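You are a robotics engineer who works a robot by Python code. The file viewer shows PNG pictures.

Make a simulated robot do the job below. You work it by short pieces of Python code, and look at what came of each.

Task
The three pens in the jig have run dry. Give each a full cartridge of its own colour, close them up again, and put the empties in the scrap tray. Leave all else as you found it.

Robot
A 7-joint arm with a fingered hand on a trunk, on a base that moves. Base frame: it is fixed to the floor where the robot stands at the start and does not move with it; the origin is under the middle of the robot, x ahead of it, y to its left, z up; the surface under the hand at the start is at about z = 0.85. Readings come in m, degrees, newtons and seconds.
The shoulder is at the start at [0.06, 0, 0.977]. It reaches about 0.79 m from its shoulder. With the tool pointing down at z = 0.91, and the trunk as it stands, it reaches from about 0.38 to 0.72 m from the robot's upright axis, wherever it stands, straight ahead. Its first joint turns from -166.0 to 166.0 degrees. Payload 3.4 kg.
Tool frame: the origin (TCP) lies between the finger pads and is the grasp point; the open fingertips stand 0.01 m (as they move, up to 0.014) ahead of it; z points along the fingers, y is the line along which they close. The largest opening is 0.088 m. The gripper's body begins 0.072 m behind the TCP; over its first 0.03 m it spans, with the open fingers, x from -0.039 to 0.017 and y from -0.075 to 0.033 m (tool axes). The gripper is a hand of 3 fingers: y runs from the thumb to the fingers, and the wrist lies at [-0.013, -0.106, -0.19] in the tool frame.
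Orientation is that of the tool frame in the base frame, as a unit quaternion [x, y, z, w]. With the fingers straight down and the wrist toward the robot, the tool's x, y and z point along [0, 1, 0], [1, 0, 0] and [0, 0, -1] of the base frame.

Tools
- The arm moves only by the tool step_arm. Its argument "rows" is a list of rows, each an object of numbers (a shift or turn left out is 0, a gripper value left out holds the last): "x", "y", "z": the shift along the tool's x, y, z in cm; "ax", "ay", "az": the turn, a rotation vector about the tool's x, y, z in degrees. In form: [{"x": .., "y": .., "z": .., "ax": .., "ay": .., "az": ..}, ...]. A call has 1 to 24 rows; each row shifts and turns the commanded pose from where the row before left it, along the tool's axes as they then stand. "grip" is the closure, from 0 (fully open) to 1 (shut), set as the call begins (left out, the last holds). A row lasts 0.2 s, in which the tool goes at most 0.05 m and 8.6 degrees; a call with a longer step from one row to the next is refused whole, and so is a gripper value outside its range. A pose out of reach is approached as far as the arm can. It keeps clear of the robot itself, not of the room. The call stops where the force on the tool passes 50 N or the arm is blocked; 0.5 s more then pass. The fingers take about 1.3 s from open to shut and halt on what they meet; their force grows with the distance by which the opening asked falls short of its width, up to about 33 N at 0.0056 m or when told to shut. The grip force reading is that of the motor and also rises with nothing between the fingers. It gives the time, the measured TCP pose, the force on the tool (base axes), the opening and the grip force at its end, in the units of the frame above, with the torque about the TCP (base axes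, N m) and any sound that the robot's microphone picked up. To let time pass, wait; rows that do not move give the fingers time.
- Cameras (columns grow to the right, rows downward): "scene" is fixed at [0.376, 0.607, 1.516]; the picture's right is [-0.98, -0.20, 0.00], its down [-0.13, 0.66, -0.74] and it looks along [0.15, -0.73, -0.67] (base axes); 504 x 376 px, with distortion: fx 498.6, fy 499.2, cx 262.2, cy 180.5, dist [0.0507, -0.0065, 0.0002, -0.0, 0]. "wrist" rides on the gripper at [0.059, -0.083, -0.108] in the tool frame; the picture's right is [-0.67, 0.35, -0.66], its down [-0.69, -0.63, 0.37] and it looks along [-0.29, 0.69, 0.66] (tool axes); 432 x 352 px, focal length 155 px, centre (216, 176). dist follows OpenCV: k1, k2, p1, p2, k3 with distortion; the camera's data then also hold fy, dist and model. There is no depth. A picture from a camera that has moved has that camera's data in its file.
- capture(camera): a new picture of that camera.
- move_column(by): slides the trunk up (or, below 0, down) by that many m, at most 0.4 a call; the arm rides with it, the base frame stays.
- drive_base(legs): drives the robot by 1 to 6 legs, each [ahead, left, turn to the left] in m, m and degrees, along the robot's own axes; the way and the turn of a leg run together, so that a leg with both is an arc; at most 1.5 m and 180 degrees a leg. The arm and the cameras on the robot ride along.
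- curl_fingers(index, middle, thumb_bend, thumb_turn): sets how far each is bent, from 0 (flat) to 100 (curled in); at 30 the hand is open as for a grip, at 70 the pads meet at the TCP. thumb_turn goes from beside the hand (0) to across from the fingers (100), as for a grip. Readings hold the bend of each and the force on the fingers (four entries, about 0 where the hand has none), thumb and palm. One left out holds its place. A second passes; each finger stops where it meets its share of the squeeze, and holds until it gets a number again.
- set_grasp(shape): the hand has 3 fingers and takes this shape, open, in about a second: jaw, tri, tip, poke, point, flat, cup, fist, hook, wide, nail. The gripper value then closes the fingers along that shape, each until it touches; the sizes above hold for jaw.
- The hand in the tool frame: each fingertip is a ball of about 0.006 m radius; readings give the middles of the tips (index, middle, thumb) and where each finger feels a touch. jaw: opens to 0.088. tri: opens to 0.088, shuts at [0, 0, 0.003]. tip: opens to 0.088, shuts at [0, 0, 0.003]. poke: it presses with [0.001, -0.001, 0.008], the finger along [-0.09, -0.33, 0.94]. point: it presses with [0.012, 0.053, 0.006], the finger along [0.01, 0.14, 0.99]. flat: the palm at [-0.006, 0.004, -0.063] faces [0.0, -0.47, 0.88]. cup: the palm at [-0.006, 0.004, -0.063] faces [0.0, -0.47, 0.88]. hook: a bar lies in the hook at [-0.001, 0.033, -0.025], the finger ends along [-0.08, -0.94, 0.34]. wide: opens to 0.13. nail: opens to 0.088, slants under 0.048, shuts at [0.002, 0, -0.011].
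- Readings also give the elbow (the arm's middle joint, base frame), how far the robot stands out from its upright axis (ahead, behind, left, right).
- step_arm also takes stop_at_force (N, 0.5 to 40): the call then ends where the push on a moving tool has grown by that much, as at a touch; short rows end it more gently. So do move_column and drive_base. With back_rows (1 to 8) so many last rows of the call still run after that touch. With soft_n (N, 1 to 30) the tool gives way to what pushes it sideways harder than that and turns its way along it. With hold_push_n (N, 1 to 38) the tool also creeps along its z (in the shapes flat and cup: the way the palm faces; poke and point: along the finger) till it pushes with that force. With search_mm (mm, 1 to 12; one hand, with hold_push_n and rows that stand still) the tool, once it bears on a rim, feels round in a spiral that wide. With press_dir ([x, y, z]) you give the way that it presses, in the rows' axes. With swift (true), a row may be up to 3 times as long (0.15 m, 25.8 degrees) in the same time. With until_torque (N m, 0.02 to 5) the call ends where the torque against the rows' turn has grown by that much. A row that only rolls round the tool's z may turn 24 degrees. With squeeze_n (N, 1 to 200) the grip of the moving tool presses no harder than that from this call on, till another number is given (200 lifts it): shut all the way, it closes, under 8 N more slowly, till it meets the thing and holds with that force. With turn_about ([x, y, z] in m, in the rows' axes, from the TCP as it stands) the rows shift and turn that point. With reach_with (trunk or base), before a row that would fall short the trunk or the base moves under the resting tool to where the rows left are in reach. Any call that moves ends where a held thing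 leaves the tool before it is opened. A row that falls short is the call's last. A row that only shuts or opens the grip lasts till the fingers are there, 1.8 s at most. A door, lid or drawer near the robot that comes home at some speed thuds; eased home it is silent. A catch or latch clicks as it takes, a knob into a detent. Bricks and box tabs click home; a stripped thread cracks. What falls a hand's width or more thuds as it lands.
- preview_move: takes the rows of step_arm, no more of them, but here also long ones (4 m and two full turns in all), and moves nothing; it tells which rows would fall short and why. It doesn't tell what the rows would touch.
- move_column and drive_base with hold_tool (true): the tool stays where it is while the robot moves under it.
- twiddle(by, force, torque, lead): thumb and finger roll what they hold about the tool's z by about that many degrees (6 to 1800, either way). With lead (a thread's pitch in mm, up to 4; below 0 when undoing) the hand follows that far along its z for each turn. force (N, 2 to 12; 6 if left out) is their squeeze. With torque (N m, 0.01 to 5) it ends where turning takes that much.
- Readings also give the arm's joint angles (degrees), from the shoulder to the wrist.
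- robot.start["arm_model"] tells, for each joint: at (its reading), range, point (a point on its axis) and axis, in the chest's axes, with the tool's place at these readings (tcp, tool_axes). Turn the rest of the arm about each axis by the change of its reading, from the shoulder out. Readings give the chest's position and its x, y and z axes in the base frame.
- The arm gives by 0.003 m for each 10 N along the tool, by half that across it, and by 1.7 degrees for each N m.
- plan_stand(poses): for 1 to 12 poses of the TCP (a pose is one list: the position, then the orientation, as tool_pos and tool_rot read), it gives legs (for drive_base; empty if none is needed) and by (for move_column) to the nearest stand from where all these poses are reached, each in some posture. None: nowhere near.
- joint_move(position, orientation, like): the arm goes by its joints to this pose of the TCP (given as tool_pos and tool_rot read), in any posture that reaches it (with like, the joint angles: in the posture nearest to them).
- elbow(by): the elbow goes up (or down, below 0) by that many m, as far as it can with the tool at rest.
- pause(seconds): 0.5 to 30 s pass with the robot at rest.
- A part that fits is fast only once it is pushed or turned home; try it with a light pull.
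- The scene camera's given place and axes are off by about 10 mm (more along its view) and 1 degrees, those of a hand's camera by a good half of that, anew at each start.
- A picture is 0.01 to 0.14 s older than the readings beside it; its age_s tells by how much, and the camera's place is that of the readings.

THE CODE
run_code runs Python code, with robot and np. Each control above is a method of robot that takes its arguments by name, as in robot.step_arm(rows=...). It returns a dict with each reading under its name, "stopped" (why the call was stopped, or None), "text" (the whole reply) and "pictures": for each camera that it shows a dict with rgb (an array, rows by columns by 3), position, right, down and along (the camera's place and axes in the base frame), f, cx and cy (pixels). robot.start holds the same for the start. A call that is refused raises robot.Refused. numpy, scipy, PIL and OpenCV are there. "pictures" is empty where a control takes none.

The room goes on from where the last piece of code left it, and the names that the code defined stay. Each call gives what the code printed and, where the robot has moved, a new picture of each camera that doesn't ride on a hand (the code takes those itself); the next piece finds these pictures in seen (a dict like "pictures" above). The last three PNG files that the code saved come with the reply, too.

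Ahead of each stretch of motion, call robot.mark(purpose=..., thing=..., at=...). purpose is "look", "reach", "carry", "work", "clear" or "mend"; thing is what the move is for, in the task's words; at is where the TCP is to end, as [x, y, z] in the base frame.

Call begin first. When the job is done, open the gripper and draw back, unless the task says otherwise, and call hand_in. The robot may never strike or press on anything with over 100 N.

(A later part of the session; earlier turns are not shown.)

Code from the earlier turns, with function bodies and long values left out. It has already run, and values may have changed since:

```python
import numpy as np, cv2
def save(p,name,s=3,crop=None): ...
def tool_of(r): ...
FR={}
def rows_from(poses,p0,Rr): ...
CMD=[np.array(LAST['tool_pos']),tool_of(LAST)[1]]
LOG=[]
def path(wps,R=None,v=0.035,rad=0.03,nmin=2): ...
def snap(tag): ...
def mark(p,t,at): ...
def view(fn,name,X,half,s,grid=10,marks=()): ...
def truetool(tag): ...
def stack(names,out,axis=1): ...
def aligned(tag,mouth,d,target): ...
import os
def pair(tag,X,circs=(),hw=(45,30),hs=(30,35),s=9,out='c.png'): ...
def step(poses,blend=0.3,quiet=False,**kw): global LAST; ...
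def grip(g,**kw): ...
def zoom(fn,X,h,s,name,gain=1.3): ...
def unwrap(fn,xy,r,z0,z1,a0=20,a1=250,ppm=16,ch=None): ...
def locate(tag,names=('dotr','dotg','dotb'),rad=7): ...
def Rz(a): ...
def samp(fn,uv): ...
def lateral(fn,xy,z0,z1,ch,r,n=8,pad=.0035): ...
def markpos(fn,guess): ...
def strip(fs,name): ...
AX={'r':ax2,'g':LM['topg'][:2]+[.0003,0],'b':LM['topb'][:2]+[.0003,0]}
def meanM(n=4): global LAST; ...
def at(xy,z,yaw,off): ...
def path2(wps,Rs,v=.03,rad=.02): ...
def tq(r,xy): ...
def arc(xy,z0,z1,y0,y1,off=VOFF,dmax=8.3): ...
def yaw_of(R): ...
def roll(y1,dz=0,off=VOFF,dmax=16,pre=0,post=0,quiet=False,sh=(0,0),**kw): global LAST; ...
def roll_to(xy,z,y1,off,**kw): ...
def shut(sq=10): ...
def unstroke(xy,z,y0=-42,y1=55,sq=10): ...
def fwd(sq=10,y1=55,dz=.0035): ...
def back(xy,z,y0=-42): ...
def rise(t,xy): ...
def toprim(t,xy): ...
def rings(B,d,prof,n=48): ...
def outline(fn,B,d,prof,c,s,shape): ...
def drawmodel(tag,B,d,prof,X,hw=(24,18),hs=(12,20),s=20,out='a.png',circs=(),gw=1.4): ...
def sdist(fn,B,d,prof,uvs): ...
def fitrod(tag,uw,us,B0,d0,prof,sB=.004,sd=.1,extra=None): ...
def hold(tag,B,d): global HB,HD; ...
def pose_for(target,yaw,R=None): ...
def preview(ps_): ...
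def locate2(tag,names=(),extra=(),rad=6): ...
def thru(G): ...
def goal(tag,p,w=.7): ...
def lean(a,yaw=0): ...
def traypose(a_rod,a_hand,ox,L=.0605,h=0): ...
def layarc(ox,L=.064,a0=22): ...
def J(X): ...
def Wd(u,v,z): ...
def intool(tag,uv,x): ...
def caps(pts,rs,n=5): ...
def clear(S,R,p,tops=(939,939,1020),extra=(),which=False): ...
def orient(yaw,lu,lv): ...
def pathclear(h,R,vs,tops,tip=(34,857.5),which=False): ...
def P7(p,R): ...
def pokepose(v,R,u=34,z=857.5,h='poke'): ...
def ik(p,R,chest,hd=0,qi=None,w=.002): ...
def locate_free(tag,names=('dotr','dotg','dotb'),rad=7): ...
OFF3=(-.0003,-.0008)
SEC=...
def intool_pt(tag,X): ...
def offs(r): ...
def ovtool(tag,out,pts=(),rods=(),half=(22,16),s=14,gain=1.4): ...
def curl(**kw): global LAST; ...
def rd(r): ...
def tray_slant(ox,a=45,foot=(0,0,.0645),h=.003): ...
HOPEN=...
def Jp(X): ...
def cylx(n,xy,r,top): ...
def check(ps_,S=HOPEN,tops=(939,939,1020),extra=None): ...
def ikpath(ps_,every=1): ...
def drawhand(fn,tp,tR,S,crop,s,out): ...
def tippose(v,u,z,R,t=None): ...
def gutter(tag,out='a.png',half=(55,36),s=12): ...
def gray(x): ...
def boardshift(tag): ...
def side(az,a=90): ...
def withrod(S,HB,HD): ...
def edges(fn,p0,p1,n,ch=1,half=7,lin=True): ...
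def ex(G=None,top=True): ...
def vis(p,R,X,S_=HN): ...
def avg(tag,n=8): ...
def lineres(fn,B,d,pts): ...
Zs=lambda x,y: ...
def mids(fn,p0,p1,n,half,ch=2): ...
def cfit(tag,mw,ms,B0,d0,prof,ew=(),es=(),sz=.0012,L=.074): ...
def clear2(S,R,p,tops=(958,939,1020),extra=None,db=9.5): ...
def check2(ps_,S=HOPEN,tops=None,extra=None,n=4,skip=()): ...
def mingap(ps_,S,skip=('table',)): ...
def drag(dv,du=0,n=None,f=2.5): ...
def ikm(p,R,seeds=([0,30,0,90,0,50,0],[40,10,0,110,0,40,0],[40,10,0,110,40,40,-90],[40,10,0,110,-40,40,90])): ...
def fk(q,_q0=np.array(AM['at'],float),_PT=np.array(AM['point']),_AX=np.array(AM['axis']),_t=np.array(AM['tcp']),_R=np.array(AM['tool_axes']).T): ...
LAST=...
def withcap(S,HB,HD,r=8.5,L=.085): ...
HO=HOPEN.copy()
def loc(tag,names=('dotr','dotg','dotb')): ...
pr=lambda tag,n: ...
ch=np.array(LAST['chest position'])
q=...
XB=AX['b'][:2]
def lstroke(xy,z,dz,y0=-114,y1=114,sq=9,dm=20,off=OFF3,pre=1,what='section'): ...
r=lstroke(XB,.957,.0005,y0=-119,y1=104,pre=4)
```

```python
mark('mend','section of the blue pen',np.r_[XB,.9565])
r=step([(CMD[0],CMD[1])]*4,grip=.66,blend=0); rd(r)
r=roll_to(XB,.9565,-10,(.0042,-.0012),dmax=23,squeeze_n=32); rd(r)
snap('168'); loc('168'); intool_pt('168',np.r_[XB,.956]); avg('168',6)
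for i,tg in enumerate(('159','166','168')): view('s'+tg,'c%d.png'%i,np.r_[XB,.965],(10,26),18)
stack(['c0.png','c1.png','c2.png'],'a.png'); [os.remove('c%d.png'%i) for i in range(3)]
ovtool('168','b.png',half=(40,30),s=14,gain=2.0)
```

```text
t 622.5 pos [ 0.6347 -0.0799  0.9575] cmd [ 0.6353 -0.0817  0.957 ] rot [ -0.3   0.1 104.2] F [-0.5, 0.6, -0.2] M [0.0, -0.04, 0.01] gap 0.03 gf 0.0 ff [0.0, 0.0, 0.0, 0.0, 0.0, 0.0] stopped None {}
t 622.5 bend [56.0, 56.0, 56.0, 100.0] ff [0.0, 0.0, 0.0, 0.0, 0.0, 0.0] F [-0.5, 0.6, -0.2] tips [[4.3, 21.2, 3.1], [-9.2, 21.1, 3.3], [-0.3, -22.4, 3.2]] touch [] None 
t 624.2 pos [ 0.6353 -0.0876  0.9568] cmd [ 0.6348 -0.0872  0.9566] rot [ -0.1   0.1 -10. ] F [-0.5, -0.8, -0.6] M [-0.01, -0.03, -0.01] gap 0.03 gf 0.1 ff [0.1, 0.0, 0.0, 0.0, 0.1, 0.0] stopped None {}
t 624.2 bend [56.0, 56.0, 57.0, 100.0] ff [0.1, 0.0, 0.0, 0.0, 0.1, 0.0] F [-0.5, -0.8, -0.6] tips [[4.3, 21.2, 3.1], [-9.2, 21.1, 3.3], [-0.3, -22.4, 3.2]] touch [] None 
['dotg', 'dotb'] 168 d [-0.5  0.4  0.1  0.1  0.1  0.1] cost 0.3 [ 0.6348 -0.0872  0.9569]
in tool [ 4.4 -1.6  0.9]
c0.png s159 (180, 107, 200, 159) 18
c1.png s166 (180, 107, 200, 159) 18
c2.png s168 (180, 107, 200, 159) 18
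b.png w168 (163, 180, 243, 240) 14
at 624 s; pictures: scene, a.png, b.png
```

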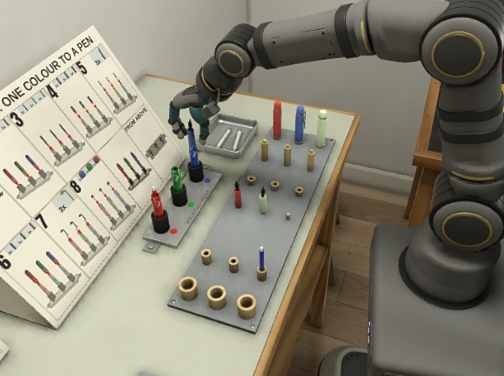

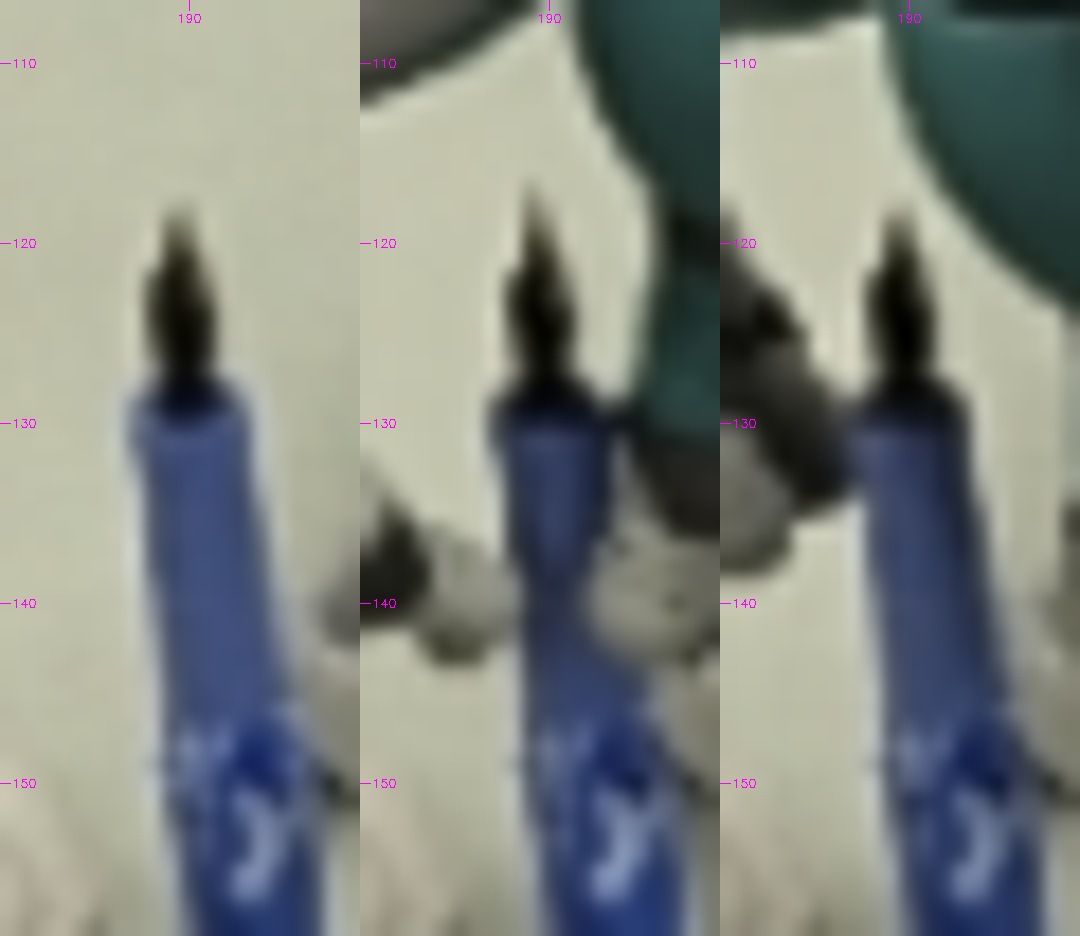

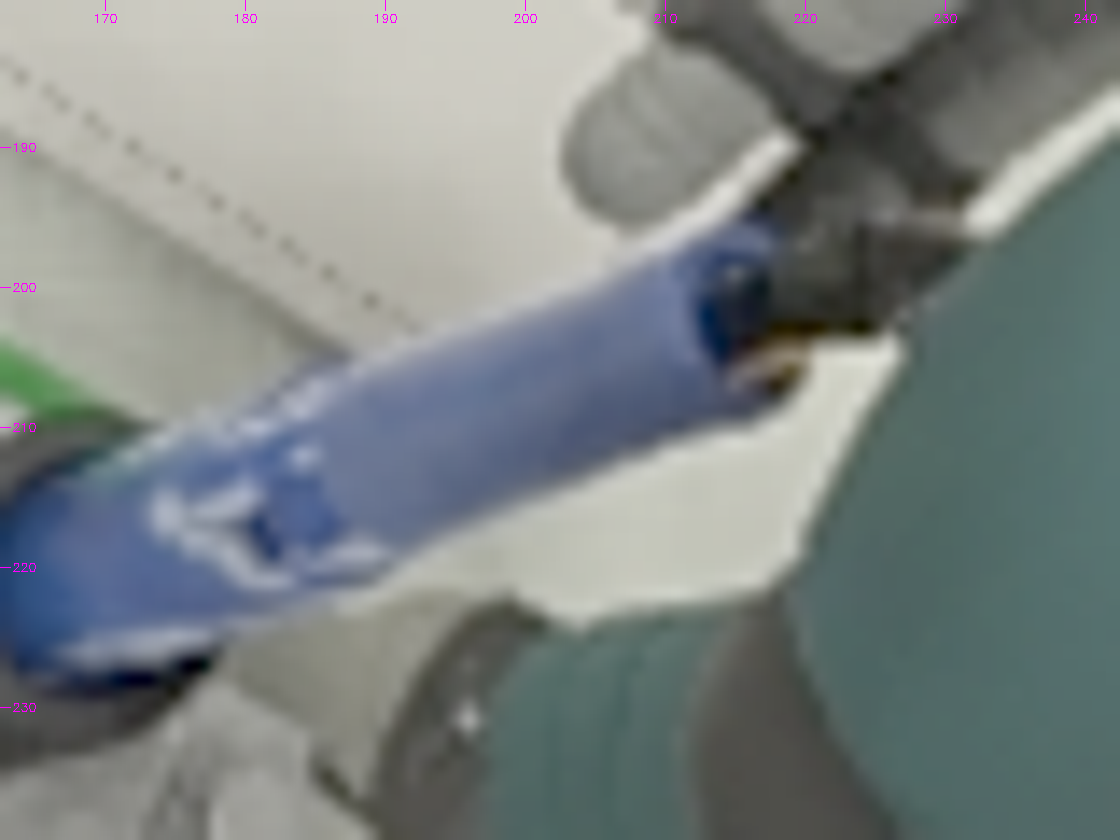

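```python
mark('work','section of the blue pen',CMD[0])
r=curl(index=80,middle=45,thumb_bend=71); ff=r['finger forces']
if min(ff[0],ff[4])>9:
    r=roll(45,off=(.0042,-.0012),dmax=20); rd(r); print(tq(r,XB))
    if r['stopped'] and 'measured' in r['stopped']: CMD[0],CMD[1]=tool_of(r)
snap('169'); loc('169'); intool_pt('169',np.r_[XB,.956])
for i,tg in enumerate(('168','169')): view('s'+tg,'c%d.png'%i,np.r_[XB,.965],(14,26),18)
stack(['c0.png','c1.png'],'a.png'); [os.remove('c%d.png'%i) for i in range(2)]
```

```text
t 625.6 bend [72.0, 45.0, 77.0, 100.0] ff [12.4, 0.0, 0.0, 0.0, 11.6, 0.1] F [1.3, -5.2, 0.3] tips [[5.4, 5.4, -0.3], [-8.4, 33.9, 3.5], [-3.8, 4.4, -0.9]] touch [[5.6, 2.4, 0.1], None, [1.1, -4.8, -18.2]] None 
t 626.8 pos [ 0.6421 -0.0893  0.9548] cmd [ 0.6364 -0.087   0.9566] rot [-0.5  1.1 10.5] F [9.8, -1.5, -0.4] M [0.04, 0.02, -0.07] gap 0.007 gf 5.5 ff [11.0, 0.1, 0.0, 0.0, 0.3, 0.0] stopped stopped in row 4: the held thing left the tool; the commanded pose is now the measured one {}
t 626.8 bend [73.0, 45.0, 58.0, 99.0] ff [11.0, 0.1, 0.0, 0.0, 0.3, 0.0] F [9.8, -1.5, -0.4] tips [[5.2, 2.1, -2.1], [-8.4, 33.9, 3.5], [3.1, -20.1, 1.0]] touch [[5.4, -1.0, -2.1], None, [3.4, -14.9, 3.0]] stopped in row 4: the held thing left the tool; the commanded pose is now the measured one 
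('torque about pen -0.015', 'F tool', array([-1.7,  9.8,  0.2]), 'pen in tool', array([ 6.9, -7.2]))
['dotr', 'dotg', 'dotb'] 169 d [ 0.4  0.  -0.4 -0.3 -0.1  1. ] cost 1.3 [ 0.6425 -0.0893  0.9544]
in tool [ 6.8 -7.6 -1.5]
c0.png s168 (176, 107, 204, 159) 18
c1.png s169 (176, 107, 204, 159) 18
at 627 s; pictures: scene, a.png
```

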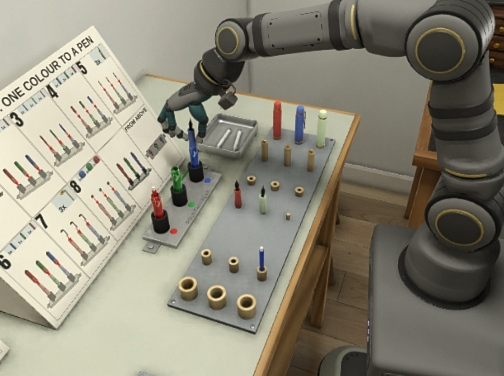

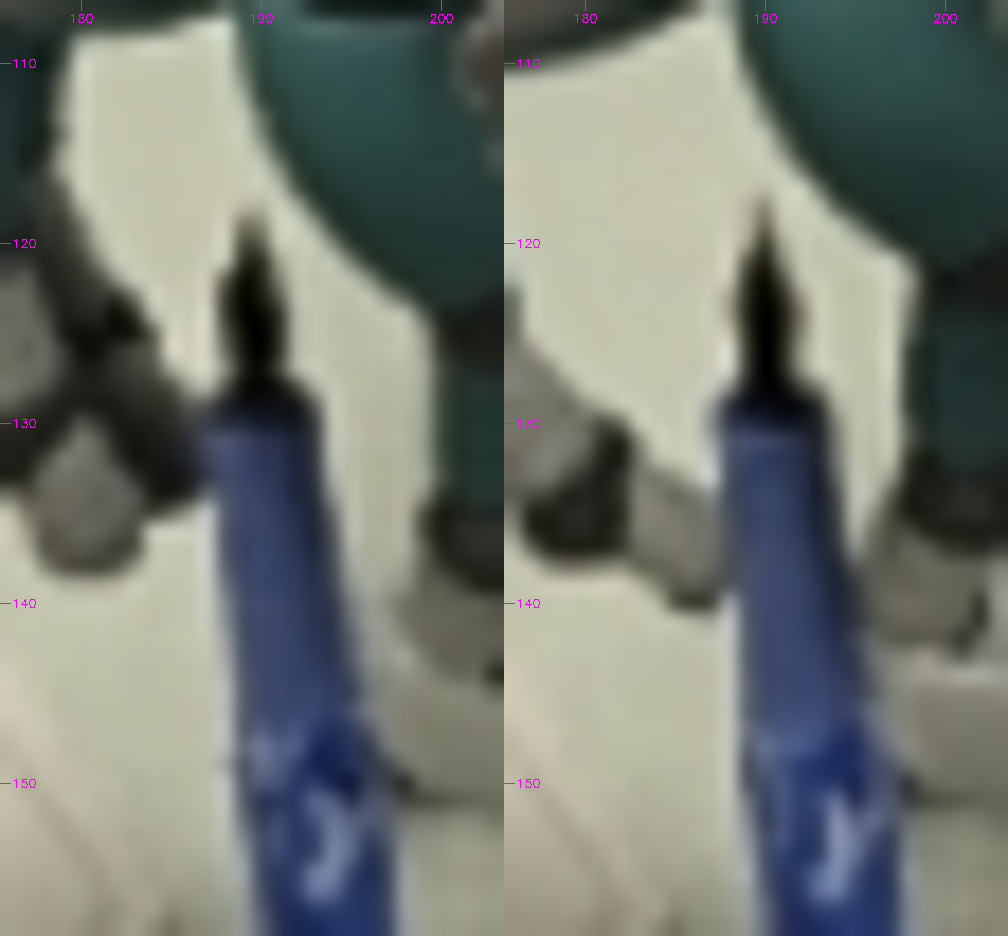

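```python
mark('mend','section of the blue pen',CMD[0])
p,R=at(XB,.9565,10,(.0036,-.0015))
r=step([(CMD[0],CMD[1])]+path([p],R,v=.004,nmin=4),grip=.66,blend=0); rd(r)
snap('170'); loc('170'); intool_pt('170',np.r_[XB,.956]); avg('170',6)
for i,tg in enumerate(('168','170')): view('s'+tg,'c%d.png'%i,np.r_[XB,.965],(14,26),18)
stack(['c0.png','c1.png'],'a.png'); [os.remove('c%d.png'%i) for i in range(2)]
ovtool('170','b.png',half=(40,30),s=14,gain=2.0)
```

```text
t 628.2 pos [ 0.6326 -0.0852  0.9572] cmd [ 0.6363 -0.0862  0.9565] rot [ 0.1 -0.1  9.5] F [0.4, -0.3, 0.2] M [-0.01, -0.01, 0.03] gap 0.0291 gf 0.1 ff [0.0, 0.0, 0.0, 0.0, 0.0, 0.0] stopped None {}
t 628.2 bend [56.0, 56.0, 56.0, 100.0] ff [0.0, 0.0, 0.0, 0.0, 0.0, 0.0] F [0.4, -0.3, 0.2] tips [[4.3, 20.7, 4.2], [-9.3, 21.6, 4.5], [0.2, -22.0, 1.8]] touch [] None 
['dotr', 'dotg', 'dotb'] 170 d [-0.1 -1.   0.9 -0.2  0.1  0.9] cost 1.8 [ 0.6325 -0.0862  0.9581]
in tool [3.7 2.2 2.1]
c0.png s168 (176, 107, 204, 159) 18
c1.png s170 (176, 107, 204, 159) 18
b.png w170 (164, 181, 244, 241) 14
at 628 s; pictures: scene, a.png, b.png
```

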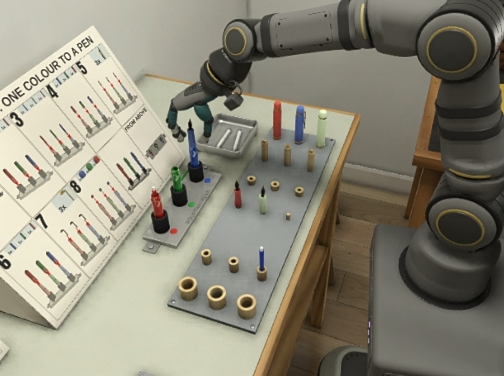

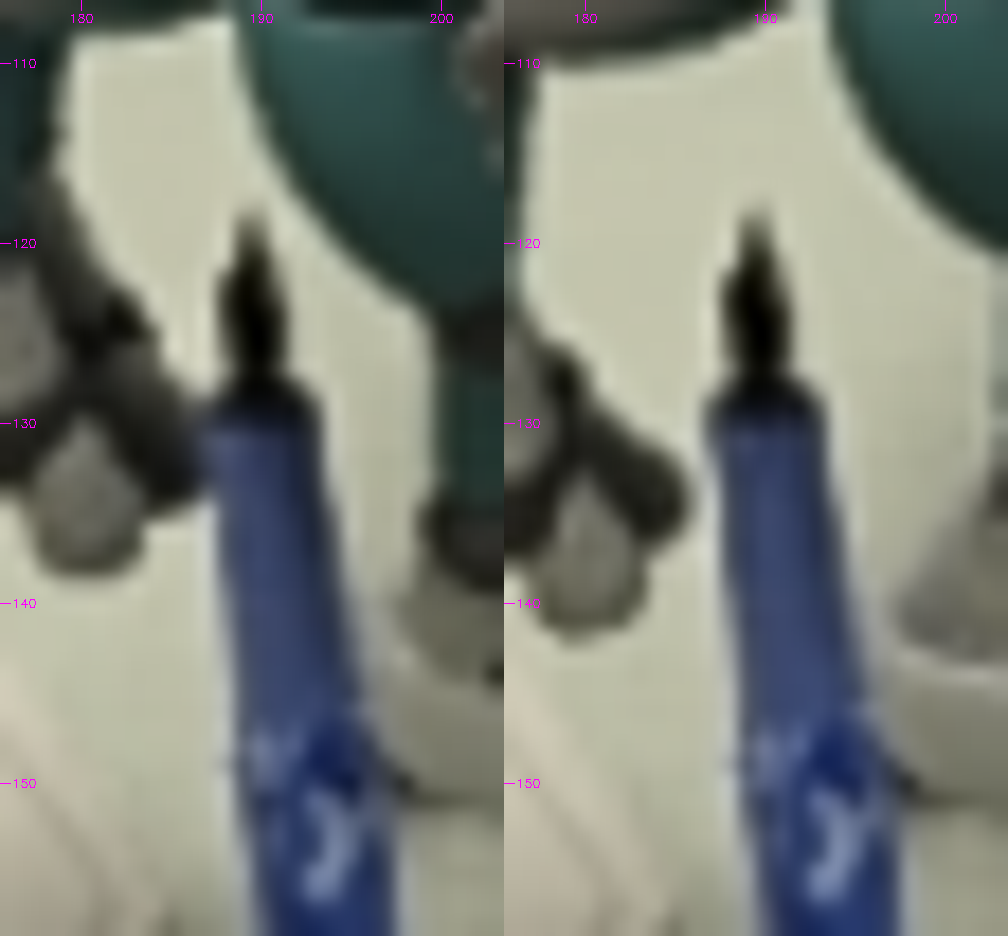

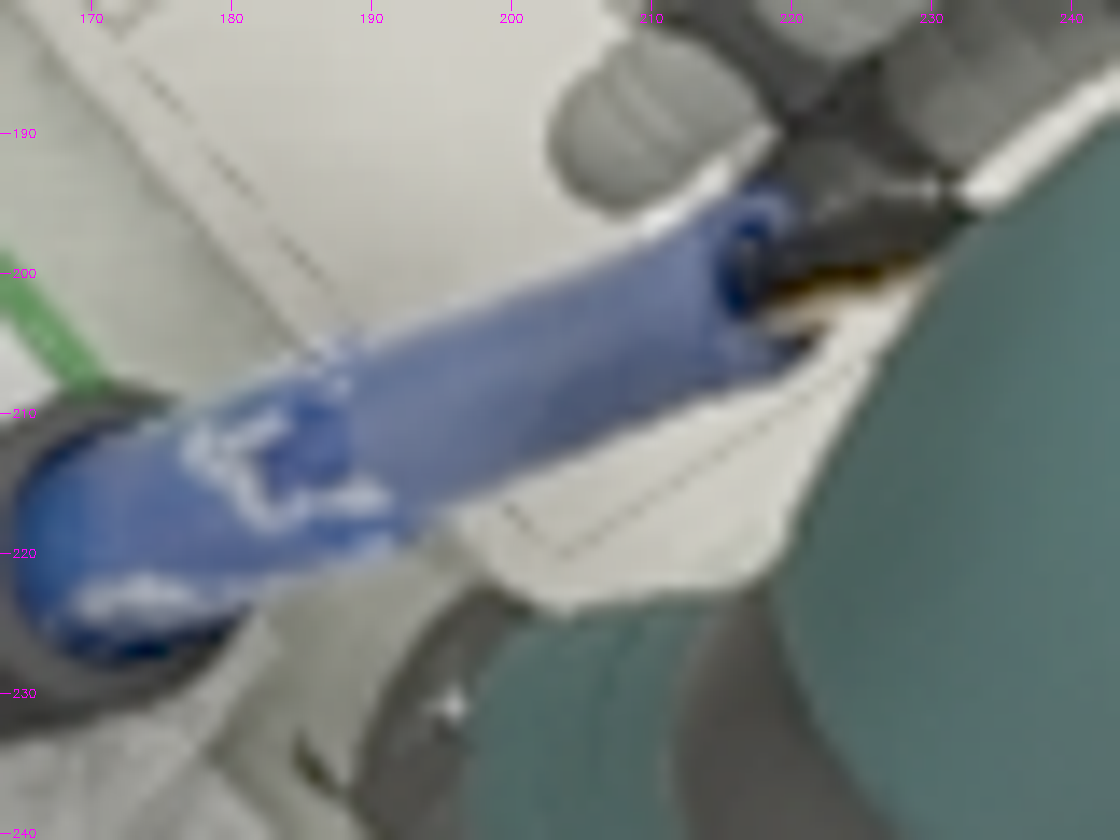

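```python
def tqs(q):
    xy=min(AX.values(),key=lambda a:np.linalg.norm(np.array(a[:2])-q['tool_pos'][:2]))[:2]; t_=tq(q,xy); return t_[0][17:],t_[2].tolist(),t_[4].tolist()
for i in range(57,125):
    q=LOG[i]; ff=[q['finger forces'][k] for k in(0,1,4)]
    if max(ff)>3: print(i,q['clock'],q.get('shape')[:3],'z',q['tool_pos'][2],'yaw',round(yaw_of(tool_of(q)[1])),ff,*tqs(q),np.round(np.array(q['fingertips'])[:,:2]*1000).astype(int).tolist(),int(q['bend'][3]),(q['stopped'] or '')[17:34])
```

```text
61 129.8 tip z 0.9734 yaw 0 [10.5, 0.0, 12.5] -0.054 [0.2, -2.1, 0.6] [2.2, -1.1] [[2, 9], [-7, -2], [1, -10]] 100 
62 131.0 tip z 0.9741 yaw 12 [14.2, 0.0, 15.6] -0.001 [3.1, -1.2, 0.3] [-0.3, 0.5] [[2, 8], [-7, -2], [1, -10]] 100 
63 133.4 tip z 0.9741 yaw 24 [14.2, 0.0, 16.0] -0.061 [3.7, -1.4, -0.3] [1.0, -0.3] [[1, 8], [-7, -2], [3, -10]] 100 
64 135.9 tip z 0.9734 yaw 36 [10.3, 0.0, 15.3] 0.025 [12.0, -3.6, -0.3] [-3.9, -0.1] [[1, 4], [-7, -2], [1, -7]] 100 
69 146.7 fin z 0.9564 yaw -15 [10.7, 0.1, 16.3] -0.017 [-1.3, -4.9, -0.2] [5.6, -0.2] [[6, 10], [-9, 33], [-1, -9]] 100 
70 148.3 fin z 0.9568 yaw -15 [15.0, 0.0, 16.2] -0.056 [-0.1, -1.3, 0.4] [5.0, 0.5] [[6, 9], [-9, 33], [1, -9]] 100 
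71 149.4 fin z 0.9577 yaw -3 [14.4, 0.1, 18.3] -0.050 [0.8, -4.0, 0.3] [4.9, 0.1] [[6, 9], [-9, 33], [1, -8]] 100 
72 150.4 fin z 0.9563 yaw 9 [14.8, 0.0, 15.3] -0.037 [-1.0, -2.3, -0.4] [7.6, 0.2] [[6, 9], [-9, 33], [3, -9]] 100 
73 151.4 fin z 0.9557 yaw 21 [16.1, 0.0, 16.5] -0.062 [-4.1, -3.0, -0.5] [7.3, 0.0] [[6, 9], [-9, 33], [4, -9]] 100 
74 152.3 fin z 0.9577 yaw 33 [15.6, 0.0, 18.4] -0.078 [-1.9, -2.4, 0.5] [7.9, 0.2] [[6, 9], [-9, 33], [5, -10]] 99 
77 160.5 jaw z 0.9242 yaw 0 [15.0, 6.2, 20.4] 0.032 [1.4, -0.0, -0.1] [-0.7, -1.5] [[5, 8], [-11, 8], [-1, -12]] 100 
78 161.6 jaw z 0.9209 yaw 0 [15.1, 9.0, 23.1] 0.020 [0.1, -1.6, -7.6] [-2.3, -1.3] [[6, 7], [-11, 8], [-2, -12]] 100 
82 169.2 fin z 0.9556 yaw -10 [14.7, 0.1, 17.7] -0.088 [-0.1, -3.4, -0.7] [2.5, -0.2] [[7, 8], [-9, 33], [-3, -8]] 100 
83 170.1 fin z 0.9546 yaw 2 [18.5, 0.1, 16.5] 0.007 [2.3, -3.1, 0.3] [1.3, -0.5] [[7, 4], [-9, 33], [-10, -2]] 100 
84 171.0 fin z 0.9545 yaw 14 [19.8, 0.0, 16.7] -0.022 [2.4, -2.0, -0.7] [0.8, 0.0] [[7, 5], [-9, 33], [-10, -1]] 100 
85 171.9 fin z 0.9538 yaw 26 [18.0, 0.0, 17.8] -0.022 [1.8, -3.3, -0.7] [1.0, -1.0] [[6, 5], [-9, 33], [-10, -1]] 100 
88 179.1 jaw z 0.9565 yaw -25 [2.5, 1.7, 3.1] 0.012 [0.6, -0.0, -0.3] [-3.7, -2.5] [[5, 6], [-9, 9], [0, -11]] 100 
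89 180.4 jaw z 0.9579 yaw -25 [3.4, 4.8, 7.9] -0.007 [0.2, -0.8, 2.1] [-3.8, -1.9] [[6, 3], [-10, 8], [1, -10]] 100  the force on the
90 182.9 jaw z 0.9567 yaw 48 [5.7, 5.9, 9.7] -0.043 [4.8, -1.3, 1.7] [-3.6, -0.5] [[5, 4], [-8, 8], [1, -10]] 100 
94 187.6 jaw z 0.9567 yaw -40 [3.0, 3.5, 6.3] 0.024 [1.5, -1.6, 0.7] [-1.4, -0.9] [[5, 4], [-9, 8], [0, -10]] 100 
95 190.0 jaw z 0.9576 yaw 53 [4.5, 5.9, 10.1] -0.011 [3.6, -1.5, 4.1] [-2.9, -1.2] [[5, 2], [-9, 7], [2, -9]] 100 
97 196.6 jaw z 0.958 yaw -40 [5.4, 6.3, 8.3] -0.007 [2.3, 1.7, 0.2] [-3.5, 0.5] [[5, 4], [-10, 7], [1, -9]] 100 
98 198.7 jaw z 0.9583 yaw 54 [4.3, 7.0, 8.1] -0.042 [3.7, -0.2, 4.3] [-5.4, -1.9] [[6, -1], [-10, 6], [1, -7]] 100 
100 204.7 jaw z 0.9551 yaw -40 [3.1, 2.7, 5.4] -0.018 [0.3, -1.0, -0.4] [-1.8, -0.6] [[5, 7], [-9, 9], [1, -10]] 100 
101 206.9 jaw z 0.9579 yaw 54 [2.4, 5.5, 7.0] -0.013 [-0.9, -1.5, 2.9] [-4.3, 0.6] [[5, 5], [-9, 9], [2, -9]] 100 
103 211.8 jaw z 0.9564 yaw -40 [3.0, 2.2, 5.3] 0.011 [0.2, -0.5, -0.3] [-2.0, -0.2] [[5, 6], [-10, 8], [1, -11]] 100 
104 214.0 jaw z 0.9582 yaw 54 [4.6, 4.4, 8.4] -0.075 [2.2, -2.1, 3.1] [-3.1, 0.8] [[5, 5], [-9, 8], [0, -10]] 100 
106 219.5 jaw z 0.9575 yaw -40 [3.3, 4.4, 5.8] 0.018 [2.1, 0.6, -0.0] [-2.1, 0.3] [[5, 5], [-10, 7], [2, -11]] 100 
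107 221.8 jaw z 0.959 yaw 54 [2.6, 6.9, 9.4] -0.029 [0.4, -0.1, 2.9] [-4.0, -1.3] [[5, 5], [-8, 7], [1, -10]] 100 
109 225.9 jaw z 0.9579 yaw -42 [5.7, 3.8, 8.8] 0.013 [1.5, -0.6, 0.6] [-3.5, -0.4] [[5, 4], [-8, 9], [1, -10]] 100 
110 227.7 jaw z 0.9603 yaw 55 [4.2, 4.0, 9.1] -0.031 [3.5, -2.0, 2.1] [-3.9, -0.3] [[5, 2], [-10, 7], [1, -10]] 100 
112 232.9 jaw z 0.9583 yaw -42 [2.7, 3.8, 7.4] -0.003 [1.4, -1.7, 0.1] [-3.9, -0.5] [[5, 6], [-10, 9], [1, -9]] 100 
113 234.8 jaw z 0.9583 yaw 55 [4.4, 7.6, 11.4] 0.010 [6.0, -1.9, 2.9] [-3.9, -0.5] [[3, 2], [-11, 8], [2, -6]] 100 
115 239.9 jaw z 0.9567 yaw -42 [4.1, 3.9, 5.9] -0.000 [0.7, 0.4, 0.6] [-0.7, 0.2] [[5, 7], [-9, 8], [1, -11]] 100 
116 241.9 jaw z 0.9605 yaw 55 [2.7, 4.6, 4.6] -0.011 [0.8, 0.1, 3.0] [-2.4, 1.4] [[6, 6], [-10, 8], [2, -10]] 100 
119 248.5 jaw z 0.9611 yaw 55 [3.9, 4.5, 8.2] -0.029 [4.7, -2.1, 3.2] [-4.3, -0.3] [[4, 2], [-10, 7], [2, -10]] 100 
121 254.2 jaw z 0.9577 yaw -42 [2.3, 3.8, 7.1] 0.015 [0.5, -2.2, -0.5] [-2.0, -0.6] [[6, 6], [-10, 8], [1, -10]] 100 
122 256.0 jaw z 0.958 yaw 55 [3.8, 5.3, 9.9] -0.004 [3.2, -1.7, 4.7] [-2.2, -0.7] [[5, 5], [-10, 7], [3, -9]] 100 
124 261.6 jaw z 0.9584 yaw -42 [7.3, 2.6, 5.7] -0.018 [3.9, 1.8, 0.4] [-3.2, -1.9] [[5, 4], [-10, 9], [1, -11]] 100
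at 628 s; pictures: none, as the robot has not moved
```

```python
ch=np.array(LAST['chest position']); TOPS=[958,939,996]
def sidepose(xy,z,az,a,o=(0,0,.002)):
    R=side(az,a); return np.r_[xy,z]-R@np.array(o),R
for a in (60,70):
  q=np.array([30,0,0,120,-50,-30,-50.])
  for az in (45,60,75,90,105,120):
    p,R=sidepose(XB,.953,az,a); q,e=ik(p,R,ch,qi=q,w=.01); print(a,az,np.round(q),round(e,1),end=' '); check2([(p,R)],HO,n=3,skip=('pen2',))
```

```text
60 45 [ 13.  -1.   4. 132.  13. -17. -82.] 0.0 [(15.3, 'grnsec', [62, -95, -122], 0), (20.4, 'pen1', [7, 36, -24], 0), (43.6, 'redsec', [62, -95, -122], 0)]
60 60 [ 18.  -1.  -1. 132. -52. -24. -30.] 0.0 [(20.1, 'pen1', [7, 36, -24], 0), (41.7, 'grnsec', [62, -95, -122], 0), (47.2, 'sock2', [5, 21, 2], 0)]
60 75 [ 26.   3.  -2. 127. -80. -41. -15.] 0.0 [(24.4, 'pen1', [6, 34, -20], 0), (44.3, 'tp2', [62, -95, -122], 0), (47.2, 'sock2', [5, 21, 2], 0)]
60 90 [ 32.  10.  -1. 118. -95. -57. -12.] 0.0 [(28.7, 'pen1', [5, 30, -6], 0), (33.2, 'tp2', [62, -95, -122], 0), (38.7, 'tp1', [62, -95, -122], 0)]
60 105 [  36.   19.   -1.  106. -106.  -72.  -12.] 0.0 [(19.8, 'redcap', [62, -95, -122], 0), (34.0, 'pen1', [5, 30, -6], 0), (36.1, 'blucap', [62, -95, -122], 0)]
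60 120 [  37.   29.   -0.   91. -115.  -86.  -12.] 0.0 [(12.8, 'redcap', [62, -95, -122], 0), (41.0, 'pen1', [-9, 30, -6], 0), (47.3, 'sock2', [5, 21, 2], 0)]
70 45 [ 10.   1.   4. 136.  16. -32. -89.] 0.0 [(-5.5, 'grnsec', [62, -95, -122], 0), (16.7, 'pen1', [7, 36, -24], 0), (34.0, 'redsec', [62, -95, -122], 0)]
70 60 [ 17.   0.  -1. 137. -30. -34. -57.] 0.0 [(16.7, 'pen1', [7, 36, -24], 0), (32.4, 'grnsec', [62, -95, -122], 0), (37.6, 'redsec', [9, -18, -94], 0)]
70 75 [ 26.   4.  -2. 132. -63. -47. -38.] 0.0 [(22.3, 'pen1', [6, 34, -20], 0), (26.4, 'tp2', [62, -95, -122], 0), (41.0, 'redsec', [9, 2, -84], 0)]
70 90 [ 33.  11.  -2. 123. -83. -61. -30.] 0.0 [(9.9, 'tp2', [62, -95, -122], 0), (18.1, 'tp1', [62, -95, -122], 0), (28.0, 'pen1', [5, 30, -6], 0)]
70 105 [ 37.  20.  -1. 110. -97. -75. -26.] 0.0 [(15.1, 'tp1', [62, -95, -122], 0), (17.8, 'redcap', [62, -95, -122], 0), (33.4, 'pen1', [5, 30, -6], 0)]
70 120 [  39.   30.   -0.   95. -108.  -88.  -24.] 0.0 [(10.8, 'redcap', [62, -95, -122], 0), (40.4, 'pen1', [5, 28, -4], 0), (41.0, 'tp1', [62, -95, -122], 0)]
at 628 s; pictures: none, as the robot has not moved
```

```python
tp,tR=truetool('170'); CMD[0]=tp.copy()
AS=66; fvec=lambda a:np.array([-np.cos(np.radians(a)),0,np.sin(np.radians(a))])
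OS=fvec(AS)*.0022+[0,-.0008,0]
def ease(n): t=np.arange(1,n+1)/n; return 0.75*(3*t**2-2*t**3)+0.25*t
o0=CMD[1].T@(np.r_[XB,.956]-CMD[0]); y0=yaw_of(CMD[1]); n=15
ps=[sidepose(XB,.956,y0+(58-y0)*s_,AS*s_,o0+(OS-o0)*min(1,2*s_)) for s_ in ease(n)]
mx=max(np.linalg.norm([q['ax'],q['ay'],q['az']]) for q in rows_from(ps,*CMD)); print(mx)
g=check2(ps,HO,n=4); check2([sidepose(XB,.956,az,AS,OS) for az in range(58,103,4)],HOPEN,n=3,skip=('pen2',)); ikpath(ps,3); preview(ps)
if g>4 and mx<8.5:
    mark('reach','section of the blue pen',ps[-1][0])
    r=step(ps,squeeze_n=200); rd(r); print(r['joint angles'],'reach' in r['text'])
    snap('171'); loc('171'); e=intool_pt('171',np.r_[XB,.956]); print('f',e@fvec(AS))
    drawmodel('171',np.r_[XB,.936],np.array([0,0,1.]),SEC,np.r_[XB,.955],hw=(36,28),hs=(18,26),s=15); save(FR['w171']['p'],'b.png',2.5)
```

```text
7.470542768837034
[(4.8, 'pen2', [5, 21, 2], 0), (18.7, 'pen1', [7, 36, -24], 14), (28.5, 'grnsec', [62, -95, -122], 12), (46.2, 'redsec', [9, -18, -94], 14)]
[(21.1, 'tp2', [62, -95, -122], 8), (23.1, 'pen1', [7, 29, -24], 0), (23.2, 'tp1', [62, -95, -122], 10)]
0 [ 20   9   0 102  20  35 -35] 0.0
3 [ 16   7   0 105  12  30 -39] 0.0
6 [ 13   3   0 113   3  18 -48] 0.0
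9 [  8  -1  -5 125 -67  -3   4] 0.3
12 [ 15  -2   0 133 -30 -21 -48] 0.0
14 [ 17  -1   0 135 -31 -28 -52] 0.0
every row is in reach
fingertips at the last pose, as now bent (base frame): [[0.649, -0.065, 0.95], [0.653, -0.069, 0.962], [0.621, -0.097, 0.955]]
t 633.4 pos [ 0.6335 -0.0794  0.9555] cmd [ 0.6336 -0.0802  0.9558] rot [-64.8 -23.1  50.9] F [0.0, 0.3, -0.8] M [-0.01, -0.01, -0.03] gap 0.0291 gf 0.1 ff [0.1, 0.0, 0.0, 0.0, 0.1, 0.0] stopped None {}
t 633.4 bend [56.0, 56.0, 56.0, 100.0] ff [0.1, 0.0, 0.0, 0.0, 0.1, 0.0] F [0.0, 0.3, -0.8] tips [[4.3, 20.7, 4.2], [-9.3, 21.6, 4.5], [0.2, -22.0, 1.8]] touch [] None 
[-70.9, -10.5, -84.4, 134.8, -17.7, -24.1, -72.3] False
['dotr', 'dotg', 'dotb'] 171 d [ 0.  -0.   0.8 -0.4  0.1  0.7] cost 0.9 [ 0.6335 -0.0794  0.9563]
in tool [-0.9 -1.5  2.8]
f 0.00297248484335607
c1.png w171 (167, 184, 239, 240) 15
c2.png s171 (173, 112, 209, 164) 15
at 633 s; pictures: scene, a.png, b.png
```

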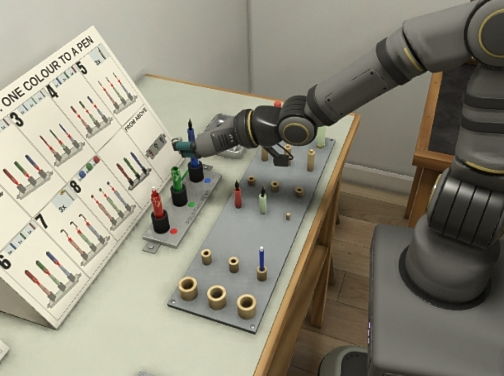

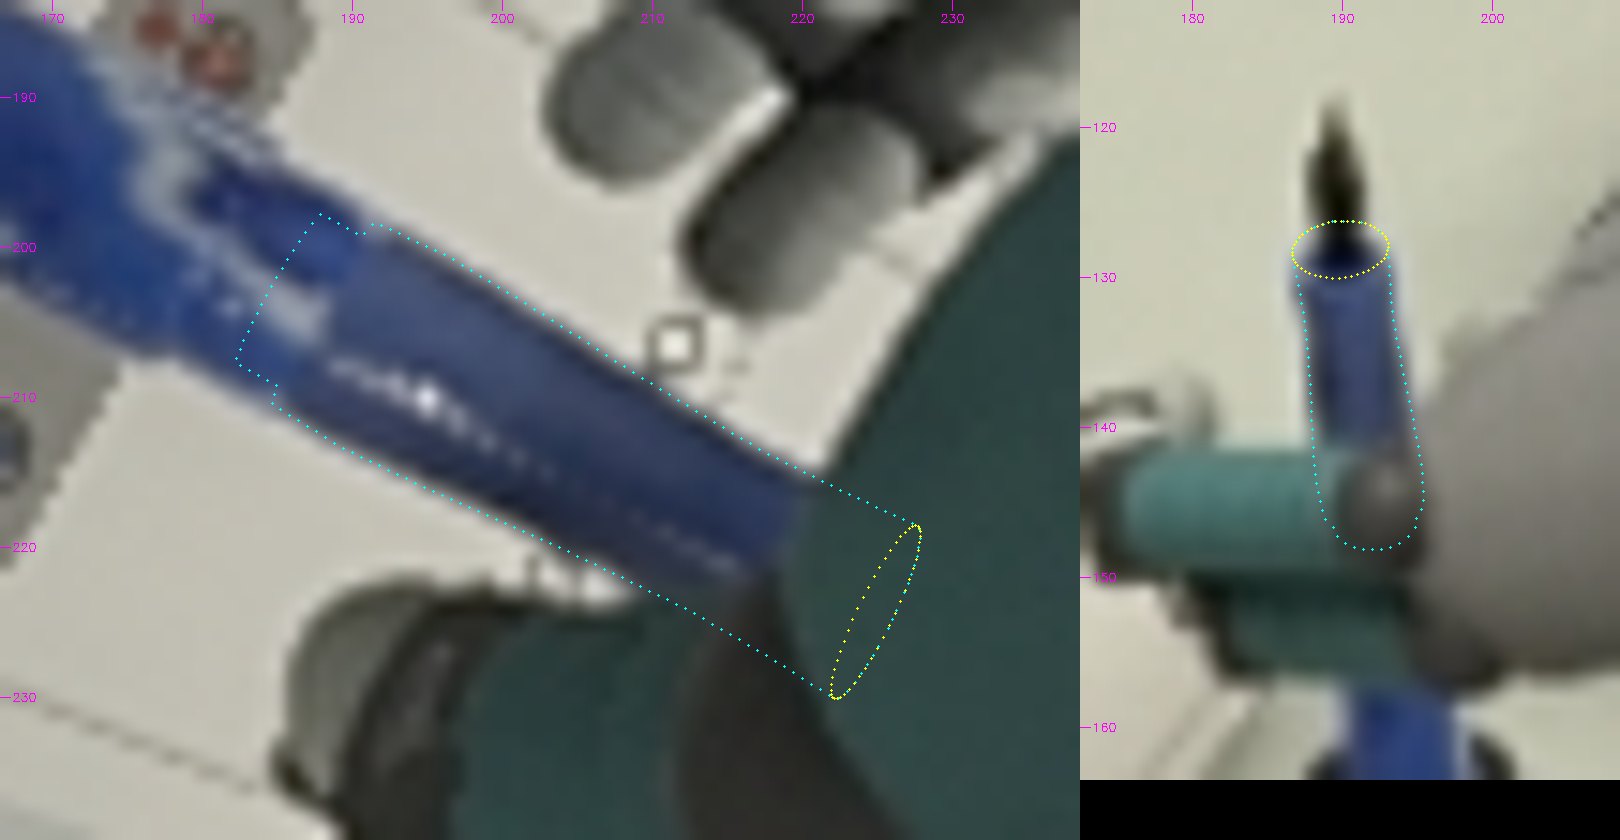

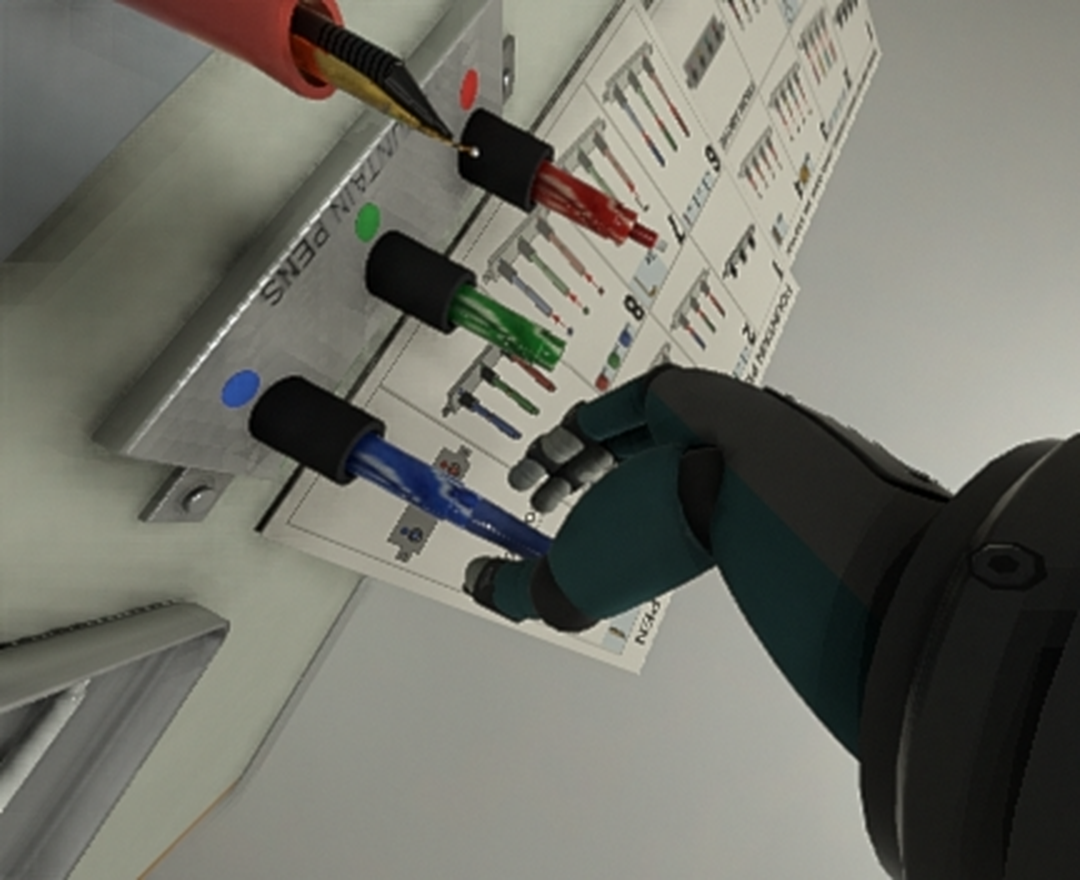

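```python
import inspect
snap('172')
save(FR['s172']['p'],'a.png',2)
save(FR['w172']['p'],'b.png',2)
view('s172','c.png',np.r_[XB,.96],40,10)
```

```text
c.png s172 (150, 95, 230, 175) 10
at 633 s; pictures: a.png, b.png, c.png
```

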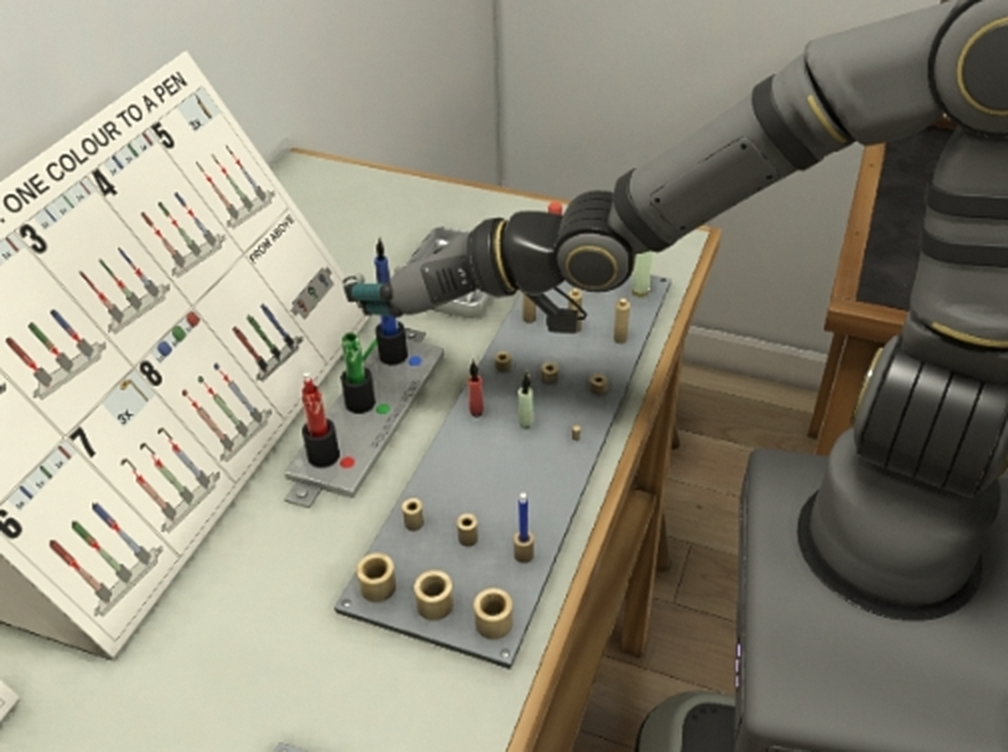

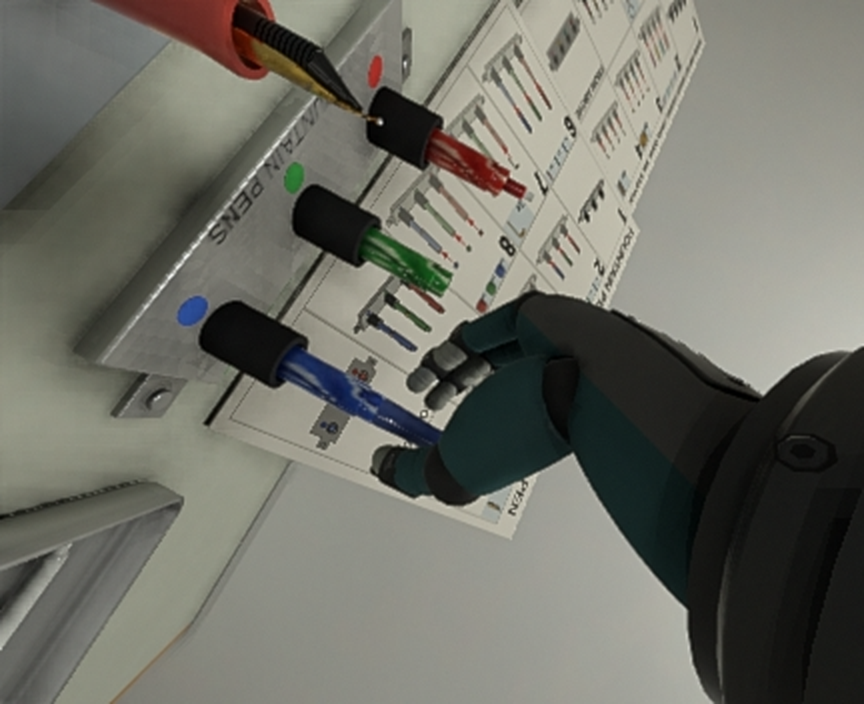

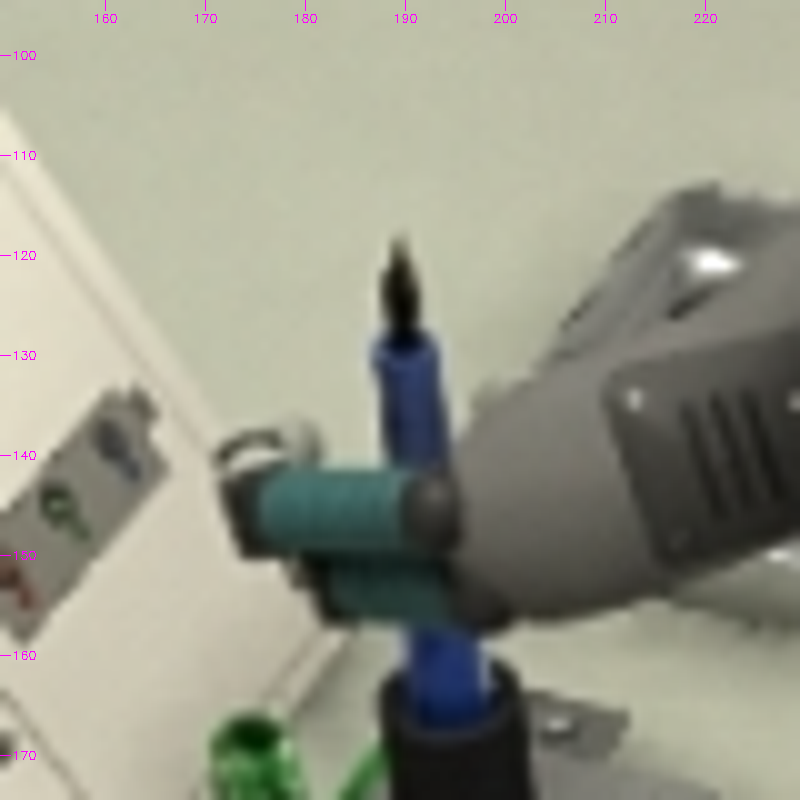

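```python
mark('work','blue pen section: loosen',CMD[0])
R=CMD[1]; zf=R[:,2].copy(); zf[2]=0; zf/=np.linalg.norm(zf)
CMD0=CMD[0].copy()
r=step([(CMD[0]+.0006*zf,R)],grip=1.0,blend=0); rd(r); print(tq(r,XB))
snap('173'); loc('173'); intool_pt('173',np.r_[XB,.956])
view('s173','c.png',np.r_[XB,.96],40,10)
view('w173','b.png',np.r_[XB,.956],45,9)
```

```text
t 635.1 pos [ 0.6349 -0.0799  0.9554] cmd [ 0.634  -0.0806  0.9558] rot [-64.8 -23.1  50.9] F [-1.1, 0.3, 0.6] M [0.04, -0.01, 0.04] gap 0.0038 gf 33.1 ff [22.2, 9.5, 0.1, 0.0, 31.3, 0.1] stopped None {}
t 635.1 bend [69.0, 70.0, 64.0, 100.0] ff [22.2, 9.5, 0.1, 0.0, 31.3, 0.1] F [-1.1, 0.3, 0.6] tips [[4.8, 7.1, 2.8], [-9.4, 6.5, 2.9], [-0.2, -11.9, 2.3]] touch [[5.4, 3.7, 3.0], [-9.3, 3.5, 1.6], [-0.3, -7.7, 1.5]] None 
('torque about pen 0.043', 'F tool', array([-0.1, -0.5, -1.2]), 'pen in tool', array([-0.7, -2.1]))
['dotr', 'dotg', 'dotb'] 173 d [-0.5  0.7  1.4  0.6  0.1 -0. ] cost 1.4 [ 0.6344 -0.0792  0.9568]
in tool [-0.3 -2.3  2.6]
c.png s173 (150, 95, 230, 175) 10
b.png w173 (160, 167, 250, 257) 9
at 635 s; pictures: scene, c.png, b.png
```

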